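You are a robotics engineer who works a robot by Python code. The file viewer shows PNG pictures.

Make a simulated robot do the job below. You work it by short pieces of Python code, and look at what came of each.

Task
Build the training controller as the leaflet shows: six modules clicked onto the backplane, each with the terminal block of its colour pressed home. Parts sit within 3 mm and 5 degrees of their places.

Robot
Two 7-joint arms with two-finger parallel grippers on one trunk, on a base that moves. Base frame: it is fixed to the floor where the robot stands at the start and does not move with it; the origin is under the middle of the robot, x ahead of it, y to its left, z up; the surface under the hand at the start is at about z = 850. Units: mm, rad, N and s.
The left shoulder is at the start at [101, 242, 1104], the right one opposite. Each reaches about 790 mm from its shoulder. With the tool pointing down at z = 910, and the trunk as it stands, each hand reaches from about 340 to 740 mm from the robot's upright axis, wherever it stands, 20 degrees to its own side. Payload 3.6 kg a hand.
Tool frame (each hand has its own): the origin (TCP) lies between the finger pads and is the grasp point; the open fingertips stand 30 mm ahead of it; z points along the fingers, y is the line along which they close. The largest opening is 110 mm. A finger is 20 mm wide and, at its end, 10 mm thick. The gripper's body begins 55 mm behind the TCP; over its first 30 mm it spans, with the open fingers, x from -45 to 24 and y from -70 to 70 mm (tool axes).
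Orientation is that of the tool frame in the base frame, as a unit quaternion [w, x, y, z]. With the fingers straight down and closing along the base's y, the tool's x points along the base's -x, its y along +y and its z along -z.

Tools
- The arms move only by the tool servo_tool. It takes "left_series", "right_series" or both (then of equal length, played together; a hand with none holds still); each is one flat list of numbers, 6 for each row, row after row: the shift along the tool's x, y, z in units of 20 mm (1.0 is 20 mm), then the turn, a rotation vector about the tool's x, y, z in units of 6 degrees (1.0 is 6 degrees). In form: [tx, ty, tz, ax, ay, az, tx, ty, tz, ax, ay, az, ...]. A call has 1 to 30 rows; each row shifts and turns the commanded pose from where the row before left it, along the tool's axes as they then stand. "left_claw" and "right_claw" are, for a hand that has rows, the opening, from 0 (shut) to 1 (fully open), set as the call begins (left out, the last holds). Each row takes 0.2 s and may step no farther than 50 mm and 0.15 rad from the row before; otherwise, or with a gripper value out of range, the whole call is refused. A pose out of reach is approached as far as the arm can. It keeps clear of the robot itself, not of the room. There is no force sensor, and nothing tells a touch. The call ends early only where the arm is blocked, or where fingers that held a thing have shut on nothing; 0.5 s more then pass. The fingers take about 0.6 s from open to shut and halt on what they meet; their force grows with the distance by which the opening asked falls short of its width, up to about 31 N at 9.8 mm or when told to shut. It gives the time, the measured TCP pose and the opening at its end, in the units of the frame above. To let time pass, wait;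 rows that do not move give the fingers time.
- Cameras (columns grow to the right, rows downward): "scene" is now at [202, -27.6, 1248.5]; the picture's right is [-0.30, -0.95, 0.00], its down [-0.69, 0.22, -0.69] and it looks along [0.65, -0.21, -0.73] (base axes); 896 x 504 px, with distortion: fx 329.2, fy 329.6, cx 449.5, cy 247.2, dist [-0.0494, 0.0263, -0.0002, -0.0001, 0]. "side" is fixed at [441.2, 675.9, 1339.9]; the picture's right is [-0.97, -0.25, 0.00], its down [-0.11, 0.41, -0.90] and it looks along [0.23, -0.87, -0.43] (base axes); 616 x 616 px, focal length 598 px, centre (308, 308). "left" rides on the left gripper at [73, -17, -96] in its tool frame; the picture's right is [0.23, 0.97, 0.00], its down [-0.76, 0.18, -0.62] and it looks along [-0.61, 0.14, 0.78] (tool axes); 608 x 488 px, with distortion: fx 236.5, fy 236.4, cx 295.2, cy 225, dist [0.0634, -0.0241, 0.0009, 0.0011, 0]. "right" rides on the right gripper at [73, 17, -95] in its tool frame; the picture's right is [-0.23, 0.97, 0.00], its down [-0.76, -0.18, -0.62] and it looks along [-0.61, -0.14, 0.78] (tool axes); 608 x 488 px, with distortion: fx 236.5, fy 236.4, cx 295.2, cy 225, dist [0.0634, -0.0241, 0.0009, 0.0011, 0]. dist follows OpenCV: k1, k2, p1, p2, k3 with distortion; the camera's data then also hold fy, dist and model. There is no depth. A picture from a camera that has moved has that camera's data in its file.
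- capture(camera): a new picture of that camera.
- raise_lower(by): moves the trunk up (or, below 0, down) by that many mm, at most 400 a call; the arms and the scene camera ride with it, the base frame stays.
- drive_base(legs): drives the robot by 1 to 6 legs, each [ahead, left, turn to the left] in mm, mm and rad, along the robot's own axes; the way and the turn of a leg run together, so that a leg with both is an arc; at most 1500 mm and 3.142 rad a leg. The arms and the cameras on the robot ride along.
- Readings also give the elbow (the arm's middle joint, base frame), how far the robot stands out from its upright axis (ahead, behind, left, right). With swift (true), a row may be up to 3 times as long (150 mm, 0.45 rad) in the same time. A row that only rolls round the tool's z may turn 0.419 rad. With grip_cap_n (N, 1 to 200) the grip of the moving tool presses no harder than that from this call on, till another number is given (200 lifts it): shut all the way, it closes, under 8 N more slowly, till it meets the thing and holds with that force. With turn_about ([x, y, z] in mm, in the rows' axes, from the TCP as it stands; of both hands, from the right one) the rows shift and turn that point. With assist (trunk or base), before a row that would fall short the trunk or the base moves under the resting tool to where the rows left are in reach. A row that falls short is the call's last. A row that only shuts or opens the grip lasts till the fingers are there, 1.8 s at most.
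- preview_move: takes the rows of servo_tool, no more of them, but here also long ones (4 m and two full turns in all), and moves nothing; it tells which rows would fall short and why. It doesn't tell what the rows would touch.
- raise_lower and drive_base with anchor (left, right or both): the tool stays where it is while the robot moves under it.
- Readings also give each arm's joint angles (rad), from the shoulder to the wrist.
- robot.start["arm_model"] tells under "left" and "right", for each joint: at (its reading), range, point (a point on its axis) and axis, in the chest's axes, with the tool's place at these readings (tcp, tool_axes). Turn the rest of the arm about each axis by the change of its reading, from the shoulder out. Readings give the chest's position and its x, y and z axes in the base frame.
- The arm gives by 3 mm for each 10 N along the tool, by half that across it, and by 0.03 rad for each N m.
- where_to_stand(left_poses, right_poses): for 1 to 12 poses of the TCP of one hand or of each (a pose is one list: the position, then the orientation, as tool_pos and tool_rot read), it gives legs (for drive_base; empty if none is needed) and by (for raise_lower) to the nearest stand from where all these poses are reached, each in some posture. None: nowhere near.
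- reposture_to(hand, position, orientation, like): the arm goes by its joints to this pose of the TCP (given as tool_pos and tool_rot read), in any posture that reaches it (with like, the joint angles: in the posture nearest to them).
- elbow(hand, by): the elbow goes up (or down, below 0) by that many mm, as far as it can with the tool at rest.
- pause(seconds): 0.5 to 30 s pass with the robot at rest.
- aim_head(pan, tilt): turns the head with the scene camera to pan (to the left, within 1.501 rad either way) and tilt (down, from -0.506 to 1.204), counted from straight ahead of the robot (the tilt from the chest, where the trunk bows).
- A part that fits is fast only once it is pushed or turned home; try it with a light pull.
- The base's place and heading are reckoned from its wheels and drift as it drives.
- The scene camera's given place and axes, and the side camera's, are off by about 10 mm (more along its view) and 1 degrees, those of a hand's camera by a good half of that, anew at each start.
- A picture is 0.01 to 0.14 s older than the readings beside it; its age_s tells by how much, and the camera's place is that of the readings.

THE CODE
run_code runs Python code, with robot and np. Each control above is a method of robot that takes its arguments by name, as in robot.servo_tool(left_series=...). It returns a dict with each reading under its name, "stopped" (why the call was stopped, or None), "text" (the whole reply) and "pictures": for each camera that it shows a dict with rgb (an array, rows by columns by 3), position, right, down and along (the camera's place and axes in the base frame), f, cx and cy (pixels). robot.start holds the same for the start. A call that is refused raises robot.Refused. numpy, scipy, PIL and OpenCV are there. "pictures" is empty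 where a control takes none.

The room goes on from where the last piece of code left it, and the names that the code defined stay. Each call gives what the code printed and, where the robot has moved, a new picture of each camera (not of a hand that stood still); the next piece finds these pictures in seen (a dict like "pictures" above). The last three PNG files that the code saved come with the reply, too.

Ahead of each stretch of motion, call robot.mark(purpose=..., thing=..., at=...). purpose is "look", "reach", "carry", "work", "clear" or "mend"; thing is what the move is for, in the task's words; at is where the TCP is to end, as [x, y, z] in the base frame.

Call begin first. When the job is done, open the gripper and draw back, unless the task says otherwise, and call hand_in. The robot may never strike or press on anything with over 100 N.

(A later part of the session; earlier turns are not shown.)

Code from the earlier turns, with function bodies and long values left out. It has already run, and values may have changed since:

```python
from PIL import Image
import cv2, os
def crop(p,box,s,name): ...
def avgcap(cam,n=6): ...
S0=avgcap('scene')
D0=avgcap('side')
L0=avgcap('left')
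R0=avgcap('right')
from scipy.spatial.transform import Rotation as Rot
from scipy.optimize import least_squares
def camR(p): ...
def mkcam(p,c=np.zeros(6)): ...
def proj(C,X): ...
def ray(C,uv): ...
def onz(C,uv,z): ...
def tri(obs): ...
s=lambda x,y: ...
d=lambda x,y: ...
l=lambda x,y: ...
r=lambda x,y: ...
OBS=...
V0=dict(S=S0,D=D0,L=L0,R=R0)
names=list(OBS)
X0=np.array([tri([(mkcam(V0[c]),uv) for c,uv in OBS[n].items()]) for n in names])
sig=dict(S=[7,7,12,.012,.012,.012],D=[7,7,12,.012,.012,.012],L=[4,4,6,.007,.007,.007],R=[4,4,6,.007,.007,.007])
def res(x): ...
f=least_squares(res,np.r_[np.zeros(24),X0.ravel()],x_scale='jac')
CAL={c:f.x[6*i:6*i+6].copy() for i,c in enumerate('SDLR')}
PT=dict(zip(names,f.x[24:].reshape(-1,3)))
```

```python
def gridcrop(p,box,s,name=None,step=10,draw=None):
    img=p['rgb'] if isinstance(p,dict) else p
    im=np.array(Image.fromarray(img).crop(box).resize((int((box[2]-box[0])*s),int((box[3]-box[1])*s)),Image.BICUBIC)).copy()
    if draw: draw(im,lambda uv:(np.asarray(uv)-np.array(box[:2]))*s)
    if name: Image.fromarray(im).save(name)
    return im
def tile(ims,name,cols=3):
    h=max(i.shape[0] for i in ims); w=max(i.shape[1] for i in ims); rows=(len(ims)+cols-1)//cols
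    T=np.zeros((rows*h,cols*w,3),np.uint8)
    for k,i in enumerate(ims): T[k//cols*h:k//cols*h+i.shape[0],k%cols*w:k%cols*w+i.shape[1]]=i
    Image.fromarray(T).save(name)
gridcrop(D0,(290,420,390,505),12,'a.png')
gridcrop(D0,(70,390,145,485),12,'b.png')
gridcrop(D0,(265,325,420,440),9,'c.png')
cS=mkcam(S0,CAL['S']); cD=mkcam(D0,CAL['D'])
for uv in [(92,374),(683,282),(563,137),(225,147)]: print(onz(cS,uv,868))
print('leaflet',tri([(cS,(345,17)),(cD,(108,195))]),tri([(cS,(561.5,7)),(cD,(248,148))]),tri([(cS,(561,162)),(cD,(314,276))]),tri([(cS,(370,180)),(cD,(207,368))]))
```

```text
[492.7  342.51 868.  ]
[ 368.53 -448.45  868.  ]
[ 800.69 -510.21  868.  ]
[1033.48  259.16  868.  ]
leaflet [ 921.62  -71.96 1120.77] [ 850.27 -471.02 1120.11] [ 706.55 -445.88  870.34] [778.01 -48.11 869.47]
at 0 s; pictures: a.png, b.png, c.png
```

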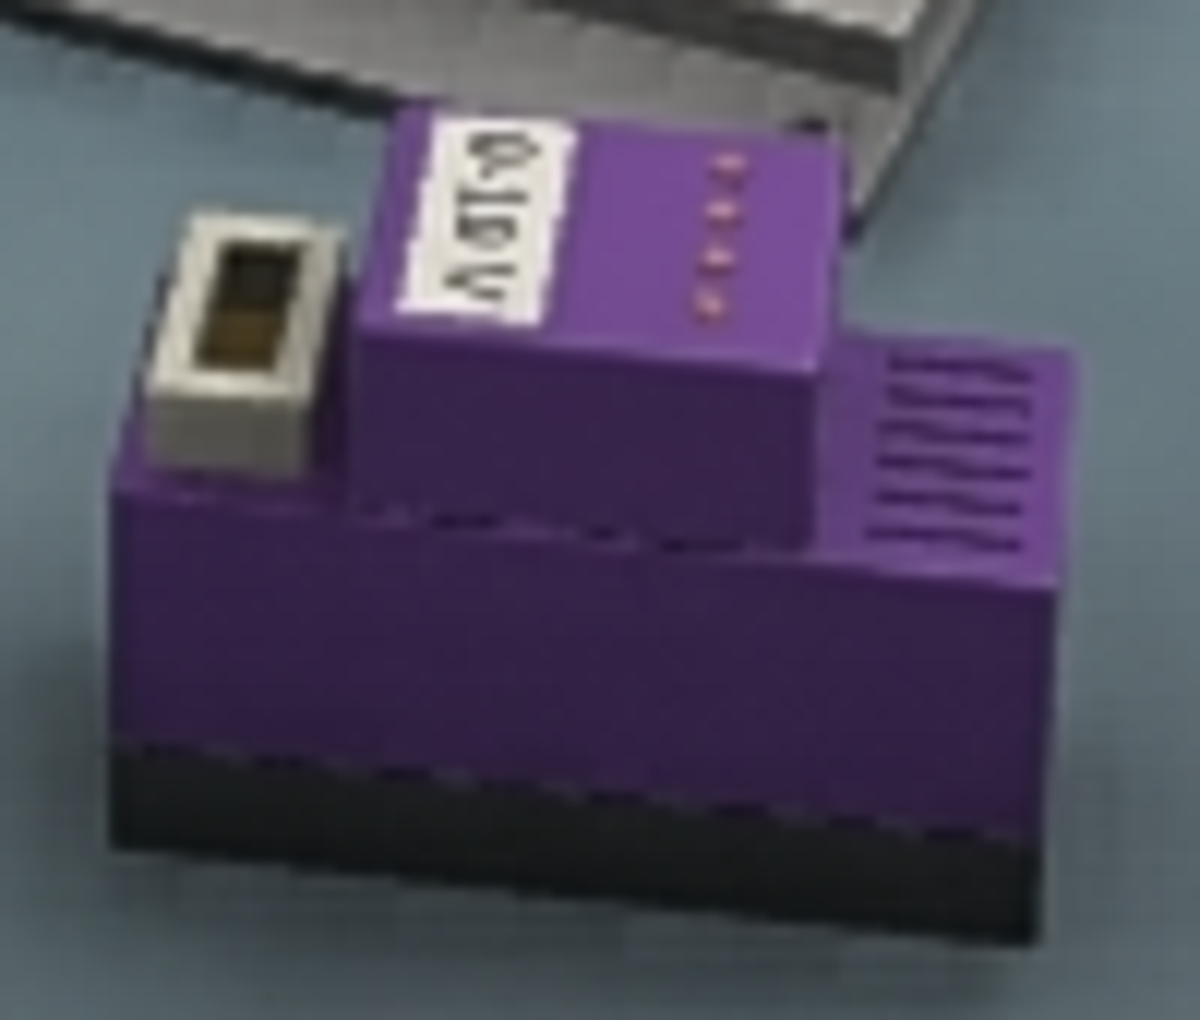

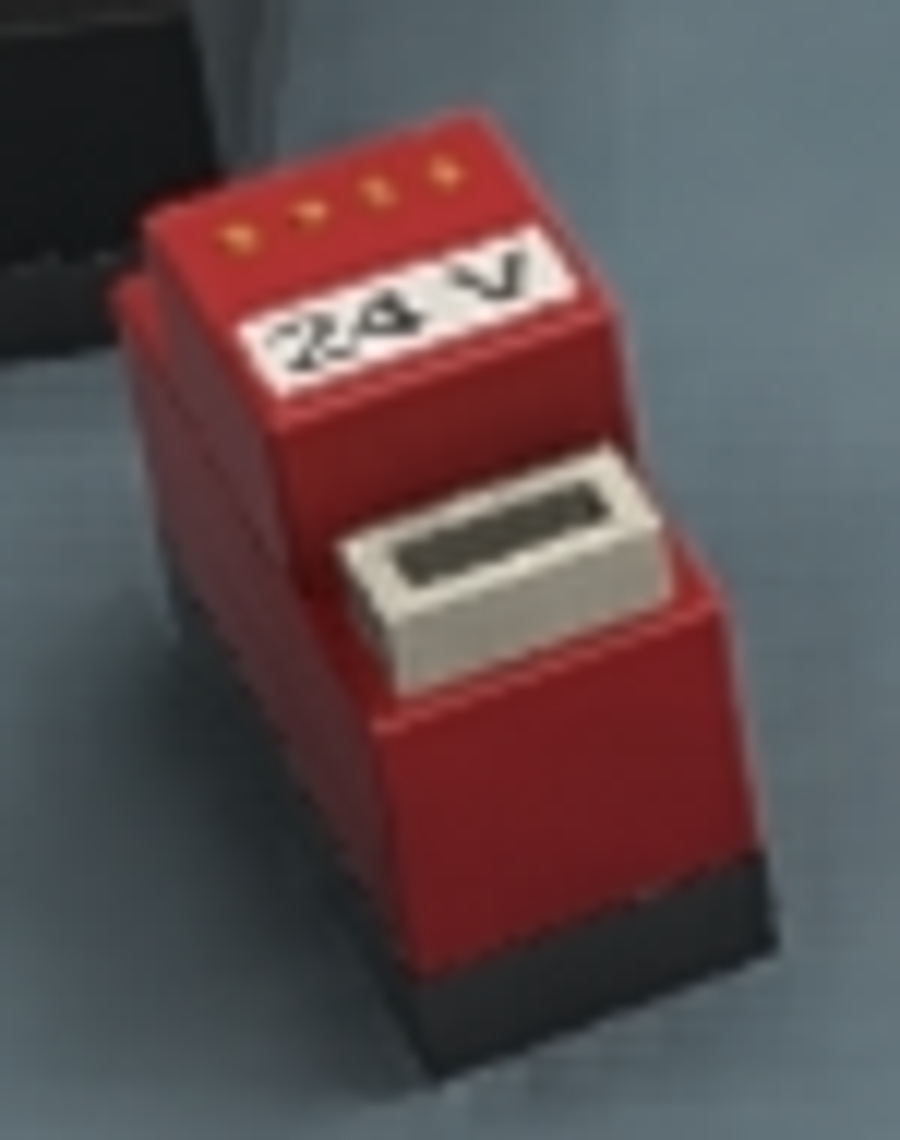

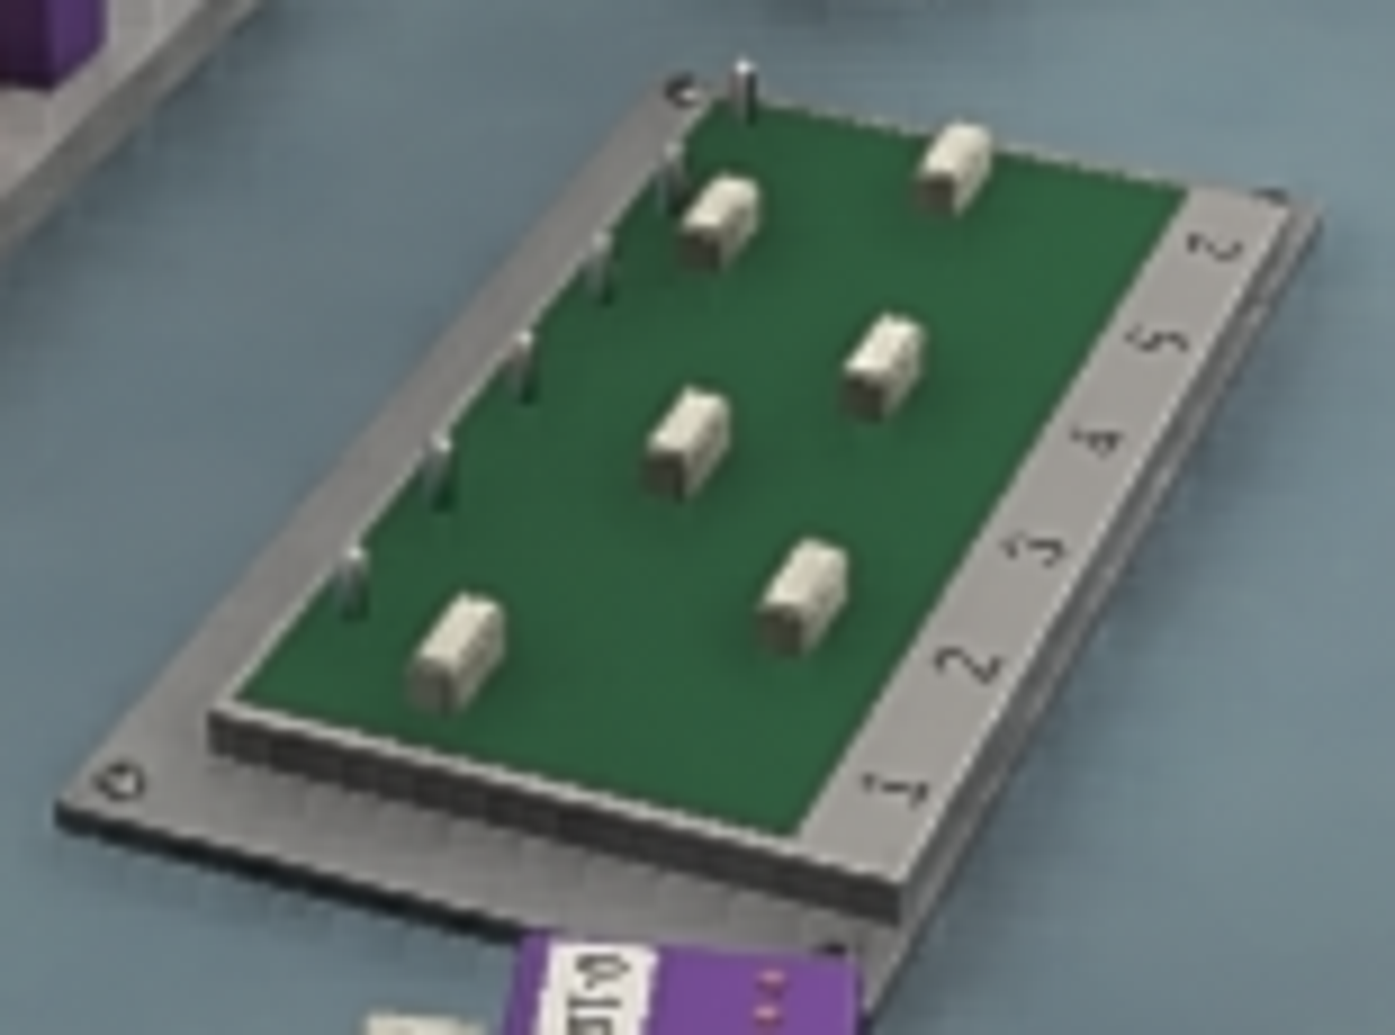

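```python
a=lambda x,y:(290+x/12,420+y/12); b=lambda x,y:(70+x/12,390+y/12)
for n,pts,z in [('bottom',[a(110,847),a(1040,945)],868),('top',[a(355,330),a(820,370),a(848,135),a(398,102)],929),('label',[a(396,310),a(540,324),a(578,124),a(436,116)],929),('body',[a(112,487),a(1058,585),a(1078,348)],911),('sock',[a(145,385),a(305,400),a(345,222),a(190,208)],919),('hole',[a(193,365),a(278,372),a(305,247),a(222,240)],919),
 ('rbottom',[b(438,1082),b(780,945),b(172,630)],868),('rtop',[b(275,425),b(612,310),b(480,108),b(145,215)],929)]:
    Q=np.array([onz(cD,p,z) for p in pts]); print(n,Q[:,:2].tolist().__repr__()[:0],np.round(Q[:,:2],1).tolist(),np.linalg.norm(Q-np.roll(Q,-1,0),axis=1))
for n,(sk,sgn) in dict(red=(s(95,260),1),black=(s(375,78),-1),green=(s(1238,275),-1),orange=(s(1470,335),-1),blue=(s(1398,508),1)).items():
    q=onz(cS,sk,919); v=(PT['l'+n]-q)*sgn; print(n,q,np.degrees(np.arctan2(v[1],v[0])),np.linalg.norm(v[:2]))
c=lambda x,y:(265+x/9,325+y/9)
u=np.array([np.cos(np.radians(-9.15)),np.sin(np.radians(-9.15)),0]); w=np.array([-u[1],u[0],0]); O=np.mean([PT[k] for k in ['gFL','gFR','gBL','gBR']],0); print(O)
loc=lambda X:np.array([(X-O)@u,(X-O)@w,X[2]])
for p in [c(455,630),c(802,575),c(686,425),c(884,347),c(718,205),c(953,150)]: print('conn',loc(onz(cD,p,888.7)))
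for p in [c(352,615),c(440,505),c(525,400),c(600,300),c(745,122)]: print('pin',loc(onz(cD,p,880.5)))
for p in [c(207,710),c(903,882),c(1292,202)]: print('blk',loc(onz(cD,p,880.3)))
for p in [c(53,803),c(1325,200),c(672,68)]: print('plate',loc(onz(cD,p,871)))
for k in PT: print(k,loc(PT[k]))
```

```text
bottom  [[574.3, 171.8], [487.9, 162.9]] [86.88 86.88]
top  [[552.6, 167.2], [511.1, 162.2], [514.4, 127.7], [556.4, 133.3]] [41.84 34.7  42.36 34.07]
label  [[549.7, 163.5], [536.7, 162.2], [539.2, 132.4], [552.4, 134.5]] [13.09 29.9  13.36 29.09]
body  [[573.9, 172.4], [488.4, 164.1], [491.3, 130.6]] [85.89 33.63 92.57]
sock  [[572.2, 167.3], [557.5, 165.7], [559.9, 139.5], [574.6, 141.1]] [14.72 26.29 14.76 26.29]
hole  [[568.6, 163.5], [560.8, 162.5], [562.7, 144.1], [570.5, 145.1]] [ 7.84 18.44  7.85 18.49]
rbottom  [[793.1, 210.5], [771.2, 184.7], [856.9, 156.1]] [33.91 90.36 83.88]
rtop  [[811.3, 193.3], [790.0, 168.7], [820.9, 140.8], [843.0, 165.9]] [32.54 41.65 33.42 41.86]
red [782.26 184.32 919.  ] -18.988943150985076 28.375018969898484
black [925.14  41.34 919.  ] -71.84398349233605 44.803166705215716
green [ 581.08 -341.27  919.  ] -90.39020407776637 44.427204903283695
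orange [ 507.71 -417.53  919.  ] 158.88880176847198 45.30517458309876
blue [ 429.3  -322.31  919.  ] -70.08458345437556 25.346222911159586
[564.3  -74.12 880.51]
conn [ 16.23  88.03 888.7 ]
conn [-26.66  52.73 888.7 ]
conn [  4.94  18.7  888.7 ]
conn [-16.37 -17.45 888.7 ]
conn [ 25.22 -51.62 888.7 ]
conn [ -5.86 -87.04 888.7 ]
pin [ 37.04  79.13 880.5 ]
pin [ 36.83  44.61 880.5 ]
pin [ 36.47   9.3  880.5 ]
pin [ 37.03 -26.24 880.5 ]
pin [ 36.21 -96.61 880.5 ]
blk [ 46.79 111.02 880.3 ]
blk [-62.3  110.05 880.3 ]
blk [ -62.15 -107.78  880.3 ]
plate [ 63.36 129.85 871.  ]
plate [ -63.78 -127.6   871.  ]
plate [  61.87 -128.18  871.  ]
sFL [-56.12 119.92 871.31]
sFR [ -56.06 -120.61  872.  ]
sBL [ 56.92 120.73 870.83]
sBR [  56.33 -119.79  872.04]
gFL [-44.09 105.05 880.76]
gFR [ -44.22 -105.4   880.67]
gBL [ 43.83 105.99 880.79]
gBR [  44.48 -105.64  879.8 ]
c1 [ 15.49  87.31 888.78]
c6 [ -5.57 -88.24 888.36]
c5 [ 25.26 -53.65 888.92]
n1 [-53.47  87.68 879.71]
n6 [-53.39 -88.08 880.27]
lblue [ -81.5  -288.65  929.17]
lgreen [  52.29 -217.16  929.39]
lorange [  43.06 -357.42  929.76]
lpurple [-54.9  216.31 928.84]
lred [202.05 284.97 929.89]
lblack [317.34 211.18 930.3 ]
tblack [164.75 121.21 901.47]
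torange [164.42  73.78 902.19]
tgreen [164.39  24.83 901.49]
tred [164.96 -24.05 901.46]
tpurple [164.17 -71.65 901.95]
tblue [ 164.36 -120.05  902.02]
at 0 s; pictures: none, as the robot has not moved
```

```python
from scipy.ndimage import map_coordinates, gaussian_filter1d
from scipy.spatial import cKDTree
PR={}; PRI={}
def par(n,v,sd,mean=None): PR[n]=float(v); PRI[n]=(float(v if mean is None else mean),sd)
for n,v in dict(mL=84,mW=33.5,mhb=11,mh1=42,mLt=42,mh2=61,sx=32,sL=14.5,sW=26,sh=8.5,hL=7.5,hW=18.5,lx=-11.5,lL=13,lW=29,
   gL=88,gW=210,bh=12,bB=47,bF=62,bW=218,pL=126,pW=257,ph=3,cL=8,cW=19,ch=8,tL=14,tW=22,th=25,rh=10).items(): par(n,v,2)
for i,v in enumerate([16,-26.5,5,-16,25.5,-5.5]): par(f'c{i}',v,2)
par('zt',868,20); par('pitch',35,1)
for c in 'SDLR':
    for i in range(6): par(f'{c}.{i}',CAL[c][i],sig[c][i],0)
def Rz(a): return np.array([[np.cos(a),-np.sin(a),0],[np.sin(a),np.cos(a),0],[0,0,1]])
COL=['red','black','blue','orange','purple','green']; SG=dict(zip(COL,[-1,1,-1,1,-1,1]))
def B(cx,cy,L,W,z0,z1): return [[cx-L/2,cy-W/2,z0],[cx+L/2,cy+W/2,z1]]
def shape(kind,p):
    if kind[0]=='mod':
        g=kind[1]
        return np.array([B(0,0,p['mL'],p['mW'],0,p['mhb']),B(0,0,p['mL'],p['mW'],p['mhb'],p['mh1']),B(0,0,p['mLt'],p['mW'],p['mh1']-5,p['mh2']),B(g*p['sx'],0,p['sL'],p['sW'],p['mh1'],p['mh1']+p['sh']),B(g*p['sx'],0,p['hL'],p['hW'],p['mh1']+p['sh'],p['mh1']+p['sh']),B(p['lx'],0,p['lL'],p['lW'],p['mh2'],p['mh2'])])
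    if kind[0]=='bp':
        return np.array([B(0,0,p['pL'],p['pW'],0,p['ph']),B((p['bB']-p['bF'])/2,0,p['bB']+p['bF'],p['bW'],p['ph'],p['bh']),B(0,0,p['gL'],p['gW'],p['bh'],p['bh'])]+[B(p[f'c{i}'],(2.5-i)*p['pitch'],p['cL'],p['cW'],p['bh'],p['bh']+p['ch']) for i in range(6)])
    if kind[0]=='tb': return np.array([B(0,0,p['tL'],p['tW'],0,p['th'])])
POSE={}
def flatpose(key,x,y,a,zf=lambda p:p['zt']):
    par(key+'.x',x,30); par(key+'.y',y,30); par(key+'.a',a,.3)
    POSE[key]=lambda p,v,key=key,zf=zf:(Rz(p[key+'.a']),np.array([p[key+'.x'],p[key+'.y'],zf(p)]))
flatpose('bp',O[0],O[1],np.radians(-9.15))
WORLD={'bp':(('bp',),'bp')}
for n,ang in dict(red=-40.5,black=-71.8,blue=-70,orange=158.9,purple=186,green=-90.4).items():
    an=np.radians(ang); q=PT['l'+n]+11.5*np.array([np.cos(an),np.sin(an),0]); flatpose(n+'0',q[0],q[1],an); WORLD[n]=(('mod',SG[n]),n+'0')
    q=PT['t'+n]; flatpose('t'+n+'0',q[0],q[1],np.radians(-9.15),lambda p:p['zt']+p['rh']); WORLD['t'+n]=(('tb',),'t'+n+'0')
def q2R(q): return Rot.from_quat([q[1],q[2],q[3],q[0]]).as_matrix()
def R2q(R): q=Rot.from_matrix(R).as_quat(); return [float(q[3]),float(q[0]),float(q[1]),float(q[2])]
VIEWS={}
def addview(name,c,pic,st,odo=None,ps=(.15,.0007)):
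    occ=[]
    for h in ['left','right']:
        R=q2R(st[h+'_tool_rot']); t=np.array(st[h+'_tool_pos']); w=st[h+'_grip_width']/2
        occ.append((R,t,np.array([[[-12,w-1,-60],[12,w+13,32]],[[-12,-w-13,-60],[12,-w+1,32]],[[-14,w-1,-60],[14,w+22,0]],[[-14,-w-22,-60],[14,-w+1,0]],[[-50,-95,-250],[27,95,-52]]])))
    VIEWS[name]=dict(name=name,c=c,pic=pic,img=pic['rgb'].astype(np.float32),objs=dict(WORLD),occ=occ,odo=odo,st=st,R0=camR(pic),S=None,pts=[])
    for i in range(6): par(f'{name}:{i}',0,ps[i//3])
def vcam(v,p):
    c=np.array([p[f"{v['c']}.{i}"] for i in range(6)]); e=np.array([p[f"{v['name']}:{i}"] for i in range(6)]); pic=v['pic']; R=v['R0']
    t=np.array(pic['position'])+R@c[:3]; R=R@cv2.Rodrigues(c[3:])[0]
    E,et=verr(v,p); R=E@R; t=E@t+et
    return dict(R=R,t=t,fx=pic['f'],fy=pic.get('fy',pic['f']),cx=pic['cx'],cy=pic['cy'],d=np.array(pic.get('dist',np.zeros(5))))
def verr(v,p):
    e=np.array([p[f"{v['name']}:{i}"] for i in range(6)]); E=cv2.Rodrigues(e[3:])[0]; t0=np.array(v['pic']['position']); et=t0-E@t0+e[:3]
    if v['odo']:
        o=v['odo']; Q=Rz(p[o+'.a']); E=Q@E; et=Q@et+[p[o+'.x'],p[o+'.y'],0]
    return E,et
CB=np.array([[i,j,k] for i in (0,1) for j in (0,1) for k in (0,1)],float)
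EDG=[(i,j) for i in range(8) for j in range(i+1,8) if np.abs(CB[i]-CB[j]).sum()==1]
def blocked(X,cam,R,t,boxes,eps=.12):
    Xl=(X-t)@R; cl=(cam-t)@R; dd=cl-Xl; dd[np.abs(dd)<1e-9]=1e-9; out=np.zeros(len(X),bool)
    for lo,hi in boxes:
        if hi[2]-lo[2]<.5: continue
        t0=(lo+[eps,eps,-eps*0]-Xl)/dd; t1=(hi-eps-Xl)/dd
        tn=np.minimum(t0,t1).max(1); tf=np.maximum(t0,t1).min(1)
        out|=(tf>np.maximum(tn,0))&(tn<1)
    return out
def samples(v,p,step=2.5):
    C=vcam(v,p); H,W=v['img'].shape[:2]; G={n:(POSE[k](p,v),shape(kind,p)) for n,(kind,k) in v['objs'].items()}
    on=[];bi=[];F=[];X=[];T=[];ei=[];k=0
    for n,((R,t),bx) in G.items():
        for b,(lo,hi) in enumerate(bx):
            Cw=(lo+CB*(hi-lo))@R.T+t; q=(Cw-C['t'])@C['R']
            if q[:,2].min()<15 or (np.hypot(q[:,0],q[:,1])/q[:,2]).max()>1.75: continue
            uv=proj(C,Cw)
            for i,j in EDG:
                if hi[2]-lo[2]<.5 and (CB[i,2]==0 or CB[j,2]==0): continue
                ln=np.linalg.norm(uv[i]-uv[j])
                if ln<4.5: continue
                m=int(min(40,max(1,(ln-4)/step))); fr=(2+(np.arange(m)+.5)/m*(ln-4))/ln
                f=CB[i]+fr[:,None]*(CB[j]-CB[i]); F.append(f); X.append((lo+f*(hi-lo))@R.T+t); T.append(np.tile(R@(CB[j]-CB[i]),(m,1))); on+=[n]*m; bi+=[b]*m; ei+=[k]*m; k+=1
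    on=np.array(on);bi=np.array(bi);ei=np.array(ei);F=np.vstack(F);X=np.vstack(X);T=np.vstack(T)
    uv=proj(C,X); ok=(uv[:,0]>6)&(uv[:,0]<W-6)&(uv[:,1]>6)&(uv[:,1]<H-6)
    for (R,t),bx in G.values(): ok&=~blocked(X,C['t'],R,t,bx)
    E,et=verr(v,p)
    for R,t,bx in v['occ']: ok&=~blocked(X,C['t'],E@R,E@t+et,bx)
    for x0,y0,x1,y1 in v.get('mask',[]): ok&=~((uv[:,0]>x0)&(uv[:,0]<x1)&(uv[:,1]>y0)&(uv[:,1]<y1))
    tg=proj(C,X+.1*T)-uv; tg/=np.linalg.norm(tg,axis=1)[:,None]
    return dict(on=on[ok],bi=bi[ok],ei=ei[ok],F=F[ok],X=X[ok],uv=uv[ok],tg=tg[ok])
def measure(v,p,rad=2.5,sep=2.2,gmin=5):
    S=samples(v,p); uv=S['uv']; tg=S['tg']; nr=np.stack([-tg[:,1],tg[:,0]],1); ok=np.ones(len(uv),bool)
    for i,j in cKDTree(uv).query_pairs(sep+2):
        if S['ei'][i]!=S['ei'][j] and abs(tg[i]@tg[j])>.85:
            dn=abs((uv[i]-uv[j])@nr[i])
            if dn<.05: ok[max(i,j)]=False
            elif dn<sep: ok[i]=ok[j]=False
    ts=np.arange(-rad-1.5,rad+1.51,.25); prof=0
    for o in (-1,0,1):
        Q=uv[:,None,:]+ts[None,:,None]*nr[:,None,:]+o*tg[:,None,:]-.5
        prof=prof+cv2.remap(v['img'],Q[...,0].astype(np.float32),Q[...,1].astype(np.float32),cv2.INTER_CUBIC)/3
    g=np.linalg.norm(gaussian_filter1d(prof,2,axis=1,order=1,mode='nearest'),axis=2)*4
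    pk=np.zeros_like(g,bool); pk[:,1:-1]=(g[:,1:-1]>=g[:,:-2])&(g[:,1:-1]>g[:,2:]); pk&=np.abs(ts)<=rad
    sc=np.where(pk,np.sqrt(g)*np.exp(-.5*(ts/(rad*.7))**2),0); k=np.clip(sc.argmax(1),1,len(ts)-2); ii=np.arange(len(k))
    g0,g1,g2=g[ii,k-1],g[ii,k],g[ii,k+1]; off=ts[k]+.25*np.clip(.5*(g0-g2)/(g0-2*g1+g2-1e-9),-1,1)
    ok&=(sc.max(1)>0)&(g1>gmin)
    S['m']=uv+off[:,None]*nr; S['nr']=nr; S['w']=np.minimum(1,g1/20)
    S={k_:a_[ok] for k_,a_ in S.items()}; v['S']=S; v['idx']={n:np.where(S['on']==n)[0] for n in set(S['on'])}
class Tr(dict):
    def __init__(s,d): super().__init__(d); s.used=set()
    def __getitem__(s,k): s.used.add(k); return dict.__getitem__(s,k)
def vres(v,p):
    C=vcam(v,p); S=v['S']; X=np.zeros((len(S['w']),3))
    for n,ix in v['idx'].items():
        kind,k=v['objs'][n]; R,t=POSE[k](p,v); bx=shape(kind,p)[S['bi'][ix]]
        X[ix]=(bx[:,0]+S['F'][ix]*(bx[:,1]-bx[:,0]))@R.T+t
    r=((proj(C,X)-S['m'])*S['nr']).sum(1)
    for fn,uv,sd in v['pts']: r=np.r_[r,(proj(C,fn(p,v))[0]-uv)/sd]
    return r
def solve(vs,free=None,iters=3,sd=.9):
    global COV,KEYS
    for it in range(iters):
        blocks=[]; keys=set()
        for n in vs:
            v=VIEWS[n]; tp=Tr(PR); r=vres(v,tp); ks=[k for k in tp.used if free is None or free(k)]; J=np.zeros((len(r),len(ks))); p=dict(PR)
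            for j,k in enumerate(ks):
                p[k]+=1e-5; J[:,j]=(vres(v,p)-r)/1e-5; p[k]=PR[k]
            m=len(v['S']['w']); w=np.ones(len(r)); w[:m]=v['S']['w']/sd/np.sqrt(1+(r[:m]/.4)**2)*v.get('wt',1)
            blocks.append((ks,J*w[:,None],r*w)); keys|=set(ks)
        KEYS=sorted(keys); ix={k:i for i,k in enumerate(KEYS)}
        A=np.diag([1/PRI[k][1]**2 for k in KEYS]); g=np.array([(PR[k]-PRI[k][0])/PRI[k][1]**2 for k in KEYS])
        for ks,J,r in blocks:
            I=[ix[k] for k in ks]; A[np.ix_(I,I)]+=J.T@J; g[I]+=J.T@r
        dx=-np.linalg.solve(A,g)
        for k,d_ in zip(KEYS,dx): PR[k]+=d_
    COV=dict(zip(KEYS,np.sqrt(np.diag(np.linalg.inv(A)))))
def fit(vs,rads=(3,2,1.5),free=None,remeasure=None,iters=2):
    for rad in rads:
        for n in (remeasure or vs): measure(VIEWS[n],PR,rad)
        solve(vs,free,iters)
    print({n:(len(VIEWS[n]['S']['w']),round(float(np.median(np.abs(vres(VIEWS[n],PR)))),2)) for n in (remeasure or vs)})
def overlay(n,box,s,name=None,meas=False):
    v=VIEWS[n]; S=samples(v,PR,1.5)
    def dr(im,f):
        for q in f(S['uv']): cv2.circle(im,(int(q[0]),int(q[1])),1,(255,255,0),-1)
        if meas:
            for q in f(v['S']['m']): cv2.circle(im,(int(q[0]),int(q[1])),1,(0,255,255),-1)
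    return gridcrop(v['pic'],box,s,name,draw=dr)
def show(*pre):
    print(' '.join(f"{k}={(np.degrees(PR[k]) if k[-2:] in('.a','.3','.4','.5',':3',':4',':5') else PR[k]):.2f}" for k in PR if any(k==q or (q[-1] in '.:' and k.startswith(q)) for q in pre)))
DIMS=[k for k in PR if '.' not in k]
par('o0.x',0,.01);par('o0.y',0,.01);par('o0.a',0,1e-5)
for c in 'SDLR': addview(c+'0',c,V0[c],robot.start,odo='o0')
import time; t0=time.time()
fit(['S0','D0','L0','R0'],(3,3,2,1.5,1.5)); print(time.time()-t0)
show(*DIMS); show('S.','D.','L.','R.','bp.')
for n in COL: show(n+'0.','t'+n+'0.')
overlay('S0',(210,110,650,340),3.6,'a.png'); overlay('D0',(40,240,490,510),3.6,'b.png'); overlay('R0',(200,100,608,290),4,'c.png');
```

```text
{'S0': (793, 0.13), 'D0': (797, 0.15), 'L0': (207, 0.16), 'R0': (302, 0.16)}
1.5663137435913086
mL=86.58 mW=33.72 mhb=12.84 mh1=43.07 mLt=42.21 mh2=63.41 sx=32.65 sL=15.65 sW=26.86 sh=8.26 hL=7.46 hW=18.84 lx=-10.12 lL=14.40 lW=29.00 gL=88.38 gW=210.98 bh=14.49 bB=47.29 bF=62.48 bW=215.66 pL=126.65 pW=255.53 ph=5.10 cL=7.22 cW=18.82 ch=9.03 tL=13.01 tW=22.56 th=23.14 rh=12.46 c0=15.92 c1=-26.69 c2=5.11 c3=-16.00 c4=25.36 c5=-5.54 zt=864.22 pitch=34.98
S.0=0.93 S.1=-8.08 S.2=-9.09 S.3=-0.38 S.4=0.23 S.5=1.13 D.0=5.31 D.1=1.95 D.2=2.53 D.3=0.26 D.4=0.30 D.5=0.02 L.0=1.52 L.1=-0.80 L.2=5.15 L.3=0.19 L.4=0.25 L.5=-0.09 R.0=-0.36 R.1=0.67 R.2=-0.50 R.3=0.13 R.4=-0.35 R.5=-0.26 bp.x=563.70 bp.y=-74.36 bp.a=-9.07
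red0.x=815.08 red0.y=166.00 red0.a=-41.44 tred0.x=722.59 tred0.y=-124.09 tred0.a=-8.53
black0.x=915.36 black0.y=72.50 black0.a=-61.55 tblack0.x=745.50 tblack0.y=19.33 tblack0.a=-8.10
blue0.x=440.25 blue0.y=-357.12 blue0.a=-72.38 tblue0.x=707.36 tblue0.y=-219.77 tblue0.a=-10.08
orange0.x=539.90 orange0.y=-432.33 orange0.a=162.31 torange0.x=737.78 torange0.y=-28.05 torange0.a=-9.29
purple0.x=532.31 purple0.y=147.28 purple0.a=185.45 tpurple0.x=714.70 tpurple0.y=-172.11 tpurple0.a=-9.98
green0.x=581.64 green0.y=-308.60 green0.a=-87.88 tgreen0.x=730.25 tgreen0.y=-76.12 tgreen0.a=-9.12
at 0 s; pictures: a.png, b.png, c.png
```

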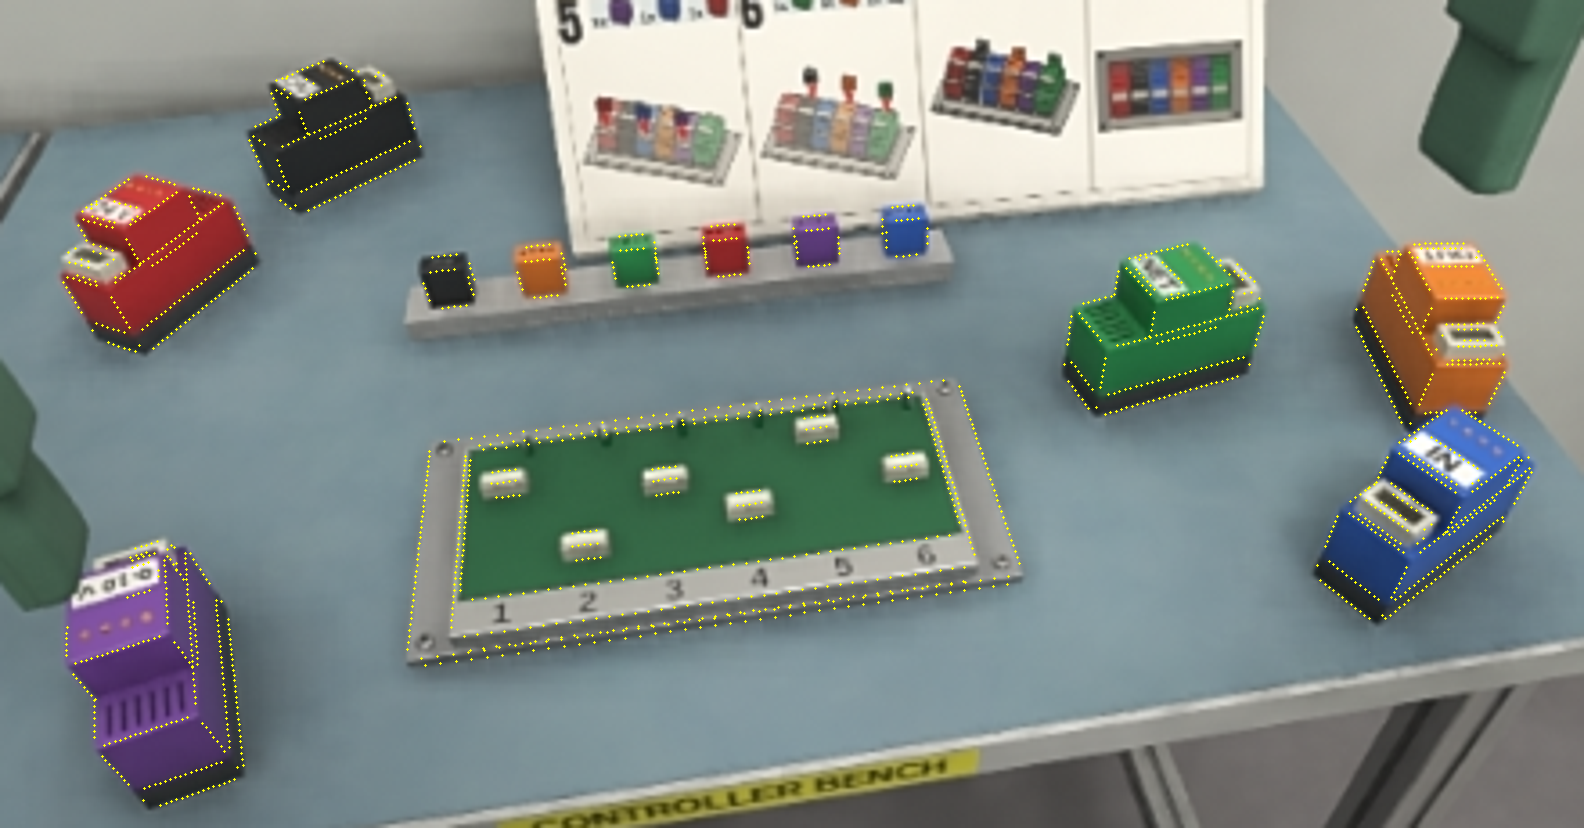

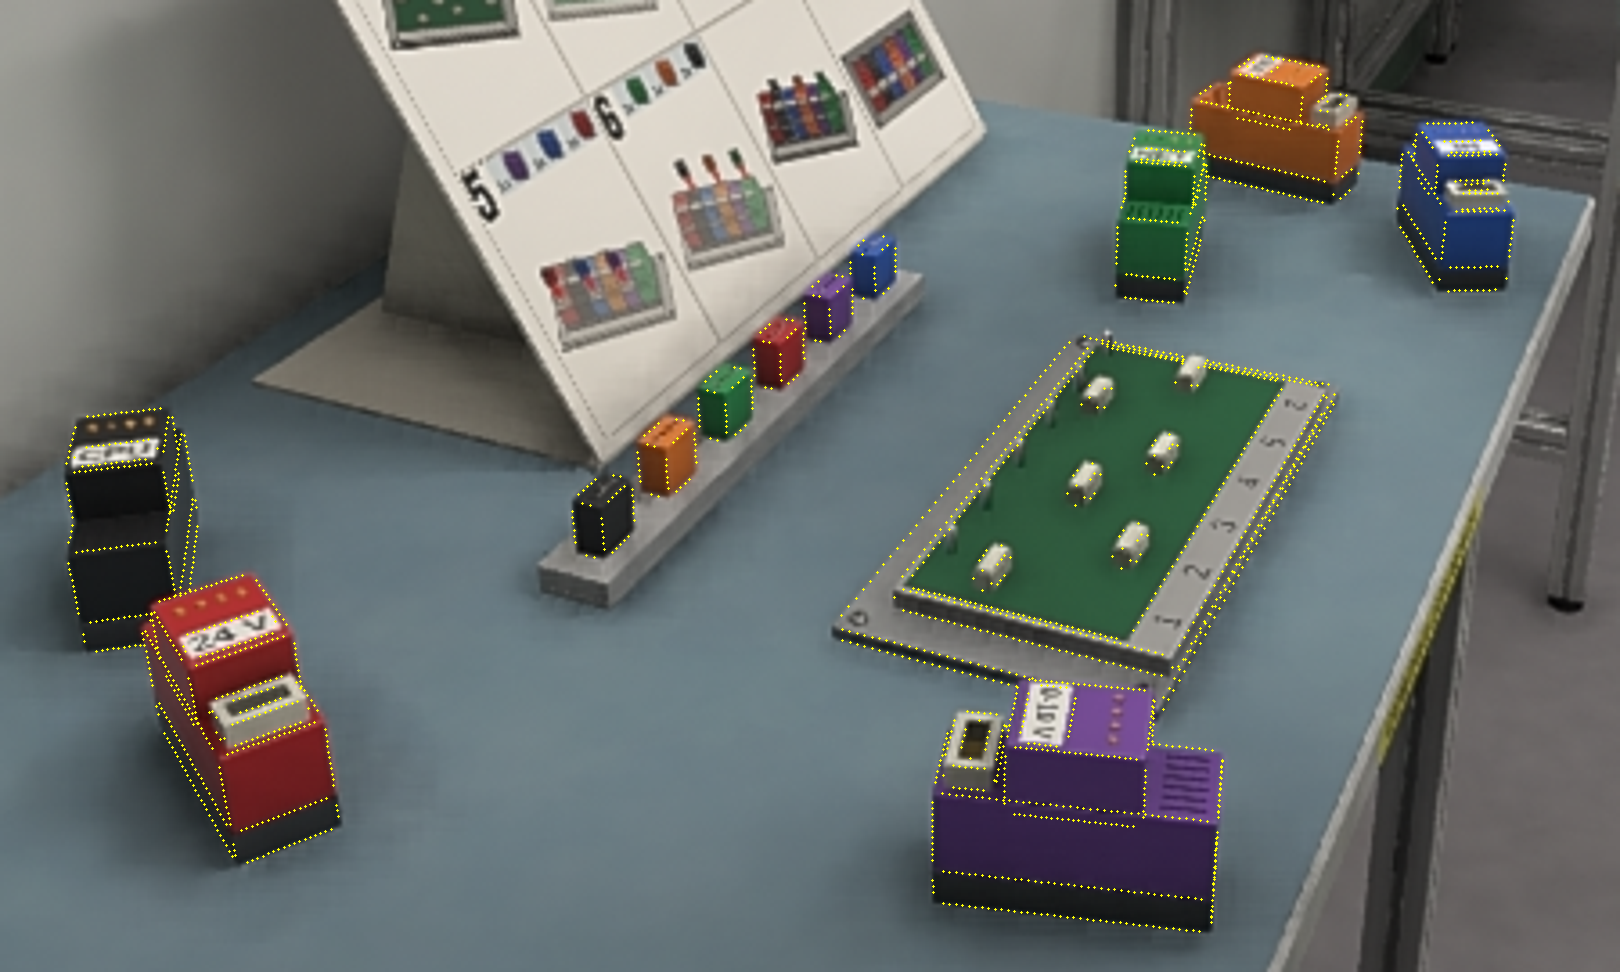

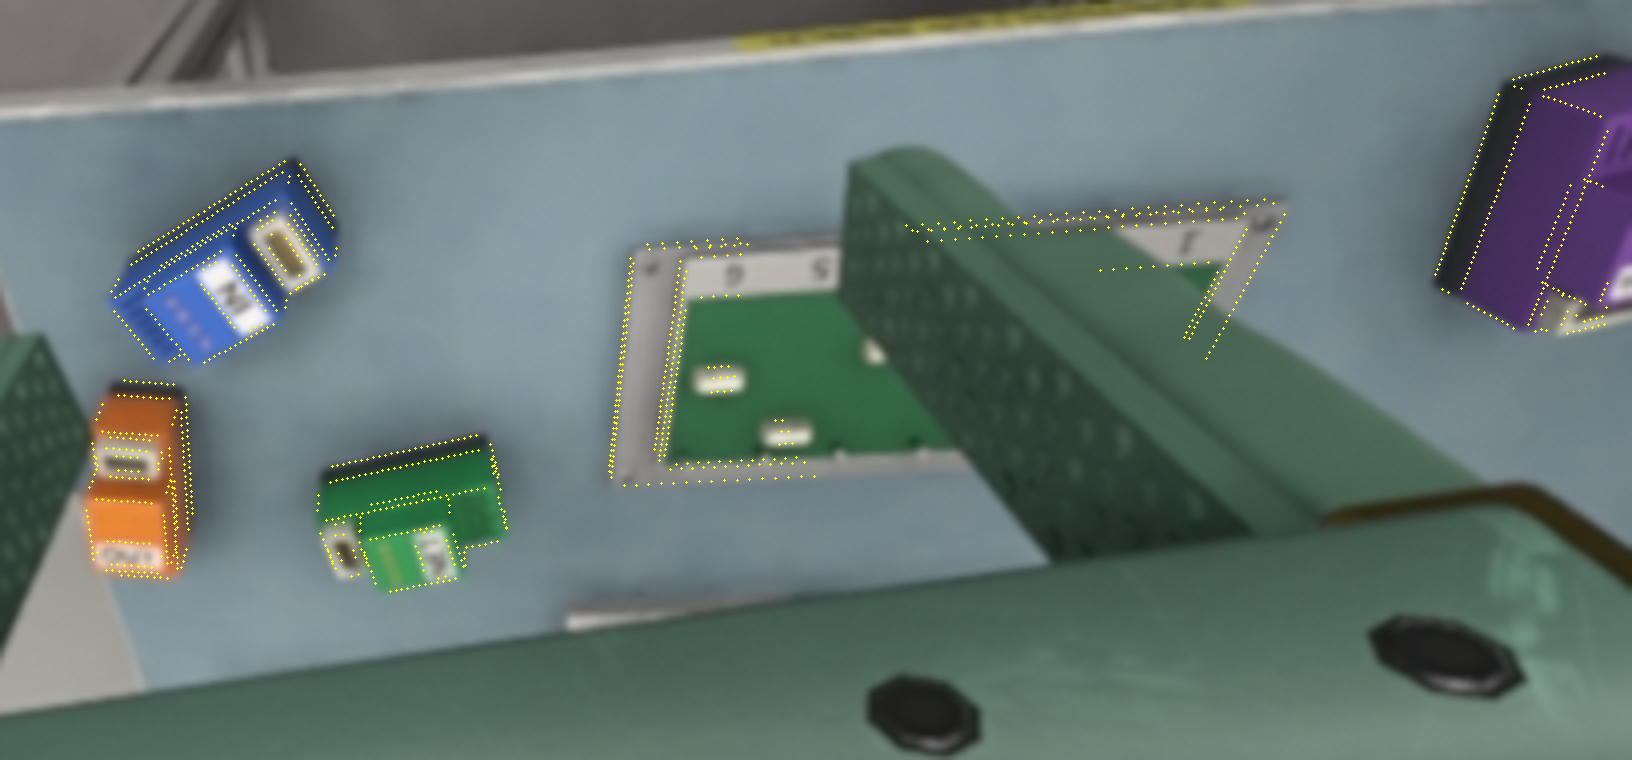

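```python
def shape(kind,p):
    if kind[0]=='mod':
        g=kind[1]
        return np.array([B(0,0,p['mL'],p['mW'],0,p['mhb']),B(0,0,p['mL'],p['mW'],p['mhb'],p['mh1']),B(0,0,p['mLt'],p['mW'],p['mh1'],p['mh2']),B(g*p['sx'],0,p['sL'],p['sW'],p['mh1'],p['mh1']+p['sh']),B(g*p['sx'],0,p['hL'],p['hW'],p['mh1']+p['sh'],p['mh1']+p['sh']),B(p['lx'],0,p['lL'],p['lW'],p['mh2'],p['mh2'])])
    if kind[0]=='bp':
        return np.array([B(0,0,p['pL'],p['pW'],0,p['ph']),B((p['bB']-p['bF'])/2,0,p['bB']+p['bF'],p['bW'],p['ph'],p['bh']),B(0,0,p['gL'],p['gW'],p['bh'],p['bh'])]+[B(p[f'c{i}'],(2.5-i)*p['pitch'],p['cL'],p['cW'],p['bh'],p['bh']+p['ch']) for i in range(6)])
    if kind[0]=='tb': return np.array([B(0,0,p['tL'],p['tW'],0,p['th'])])
PR['ph']=3;PR['zt']+=2;PR['bh']-=2;PR['mhb']-=2;PR['mh1']-=1.5;PR['mh2']-=2;PR['rh']-=2
fit(['S0','D0','L0','R0'],(2,1.5,1.5,1.5)); show(*DIMS); show('S.','D.','L.','R.','bp.')
def fingers(n,box,s):
    v=VIEWS[n]; C=vcam(v,PR); st=v['st']; E,et=verr(v,PR)
    def dr(im,f):
        for h in ['left','right']:
            if v['c'] in 'LR' and h[0].upper()!=v['c']: continue
            R=q2R(st[h+'_tool_rot']); t=np.array(st[h+'_tool_pos']); w=st[h+'_grip_width']/2
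            for sg in(-1,1):
                Q=np.array([[10,sg*w,-40],[10,sg*w,0],[10,sg*w,30],[-10,sg*w,30],[-10,sg*w,0],[-10,sg*w,-40]])@R.T+t
                cv2.polylines(im,[f(proj(C,Q@E.T+et)).astype(np.int32)],False,(255,255,0),1)
    return gridcrop(v['pic'],box,s,draw=dr)
tile([fingers('L0',(50,130,550,340),3),fingers('R0',(80,110,580,320),3)],'a.png',1)
tile([fingers('S0',(0,160,260,340),3),fingers('S0',(590,0,850,180),3),fingers('D0',(420,200,600,380),3)],'b.png',2)
def Rdown(psi):
    a=np.radians(psi); x=np.array([np.cos(a),np.sin(a),0]); z=np.array([0,0,-1.]); return np.stack([x,np.cross(z,x),z],1)
def obj(key,loc=(0,0,0)): R,t=POSE[key](PR,None); return t+R@np.array(loc,float)
def yaw(key): R,t=POSE[key](PR,None); return np.degrees(np.arctan2(R[1,0],R[0,0]))
def slot(i,x=0,z=0): return obj('bp',(x,(2.5-i)*PR['pitch'],PR['bh']+z))
ps=lambda p,psi:[float(a) for a in p]+R2q(Rdown(psi))
for side in(-90,90):
    Lp=[ps(obj(n+'0',(0,0,z)),yaw(n+'0')+side) for n in('red','black','purple') for z in(42,130)]+[ps(slot(i,0,42),yaw('bp')+side) for i in(0,4)]
    Rp=[ps(obj(n+'0',(0,0,42)),yaw(n+'0')+side) for n in('blue','orange','green')]+[ps(slot(i,0,42),yaw('bp')+side) for i in(2,5)]+[ps(obj('tred0',(0,0,40)),171)]
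    r_=robot.where_to_stand(left_poses=Lp,right_poses=Rp); print(r_['text'])
```

```text
{'S0': (814, 0.13), 'D0': (803, 0.15), 'L0': (215, 0.17), 'R0': (310, 0.17)}
mL=86.78 mW=33.83 mhb=12.85 mh1=41.86 mLt=42.00 mh2=63.33 sx=32.79 sL=15.00 sW=26.52 sh=9.28 hL=7.51 hW=18.77 lx=-10.15 lL=14.38 lW=29.00 gL=88.39 gW=211.05 bh=14.39 bB=47.41 bF=62.50 bW=215.71 pL=126.63 pW=255.57 ph=5.04 cL=7.21 cW=18.77 ch=9.04 tL=13.02 tW=22.53 th=23.13 rh=12.46 c0=15.90 c1=-26.72 c2=5.11 c3=-16.02 c4=25.36 c5=-5.51 zt=864.30 pitch=34.96
S.0=0.96 S.1=-7.97 S.2=-9.06 S.3=-0.36 S.4=0.24 S.5=1.12 D.0=5.05 D.1=2.20 D.2=2.71 D.3=0.28 D.4=0.31 D.5=0.02 L.0=1.50 L.1=-1.05 L.2=5.22 L.3=0.18 L.4=0.23 L.5=-0.13 R.0=-0.28 R.1=0.92 R.2=-0.88 R.3=0.14 R.4=-0.39 R.5=-0.28 bp.x=563.80 bp.y=-74.49 bp.a=-9.06
legs: None
by: None
legs: None
by: None
at 0 s; pictures: scene, side, a.png, b.png
```

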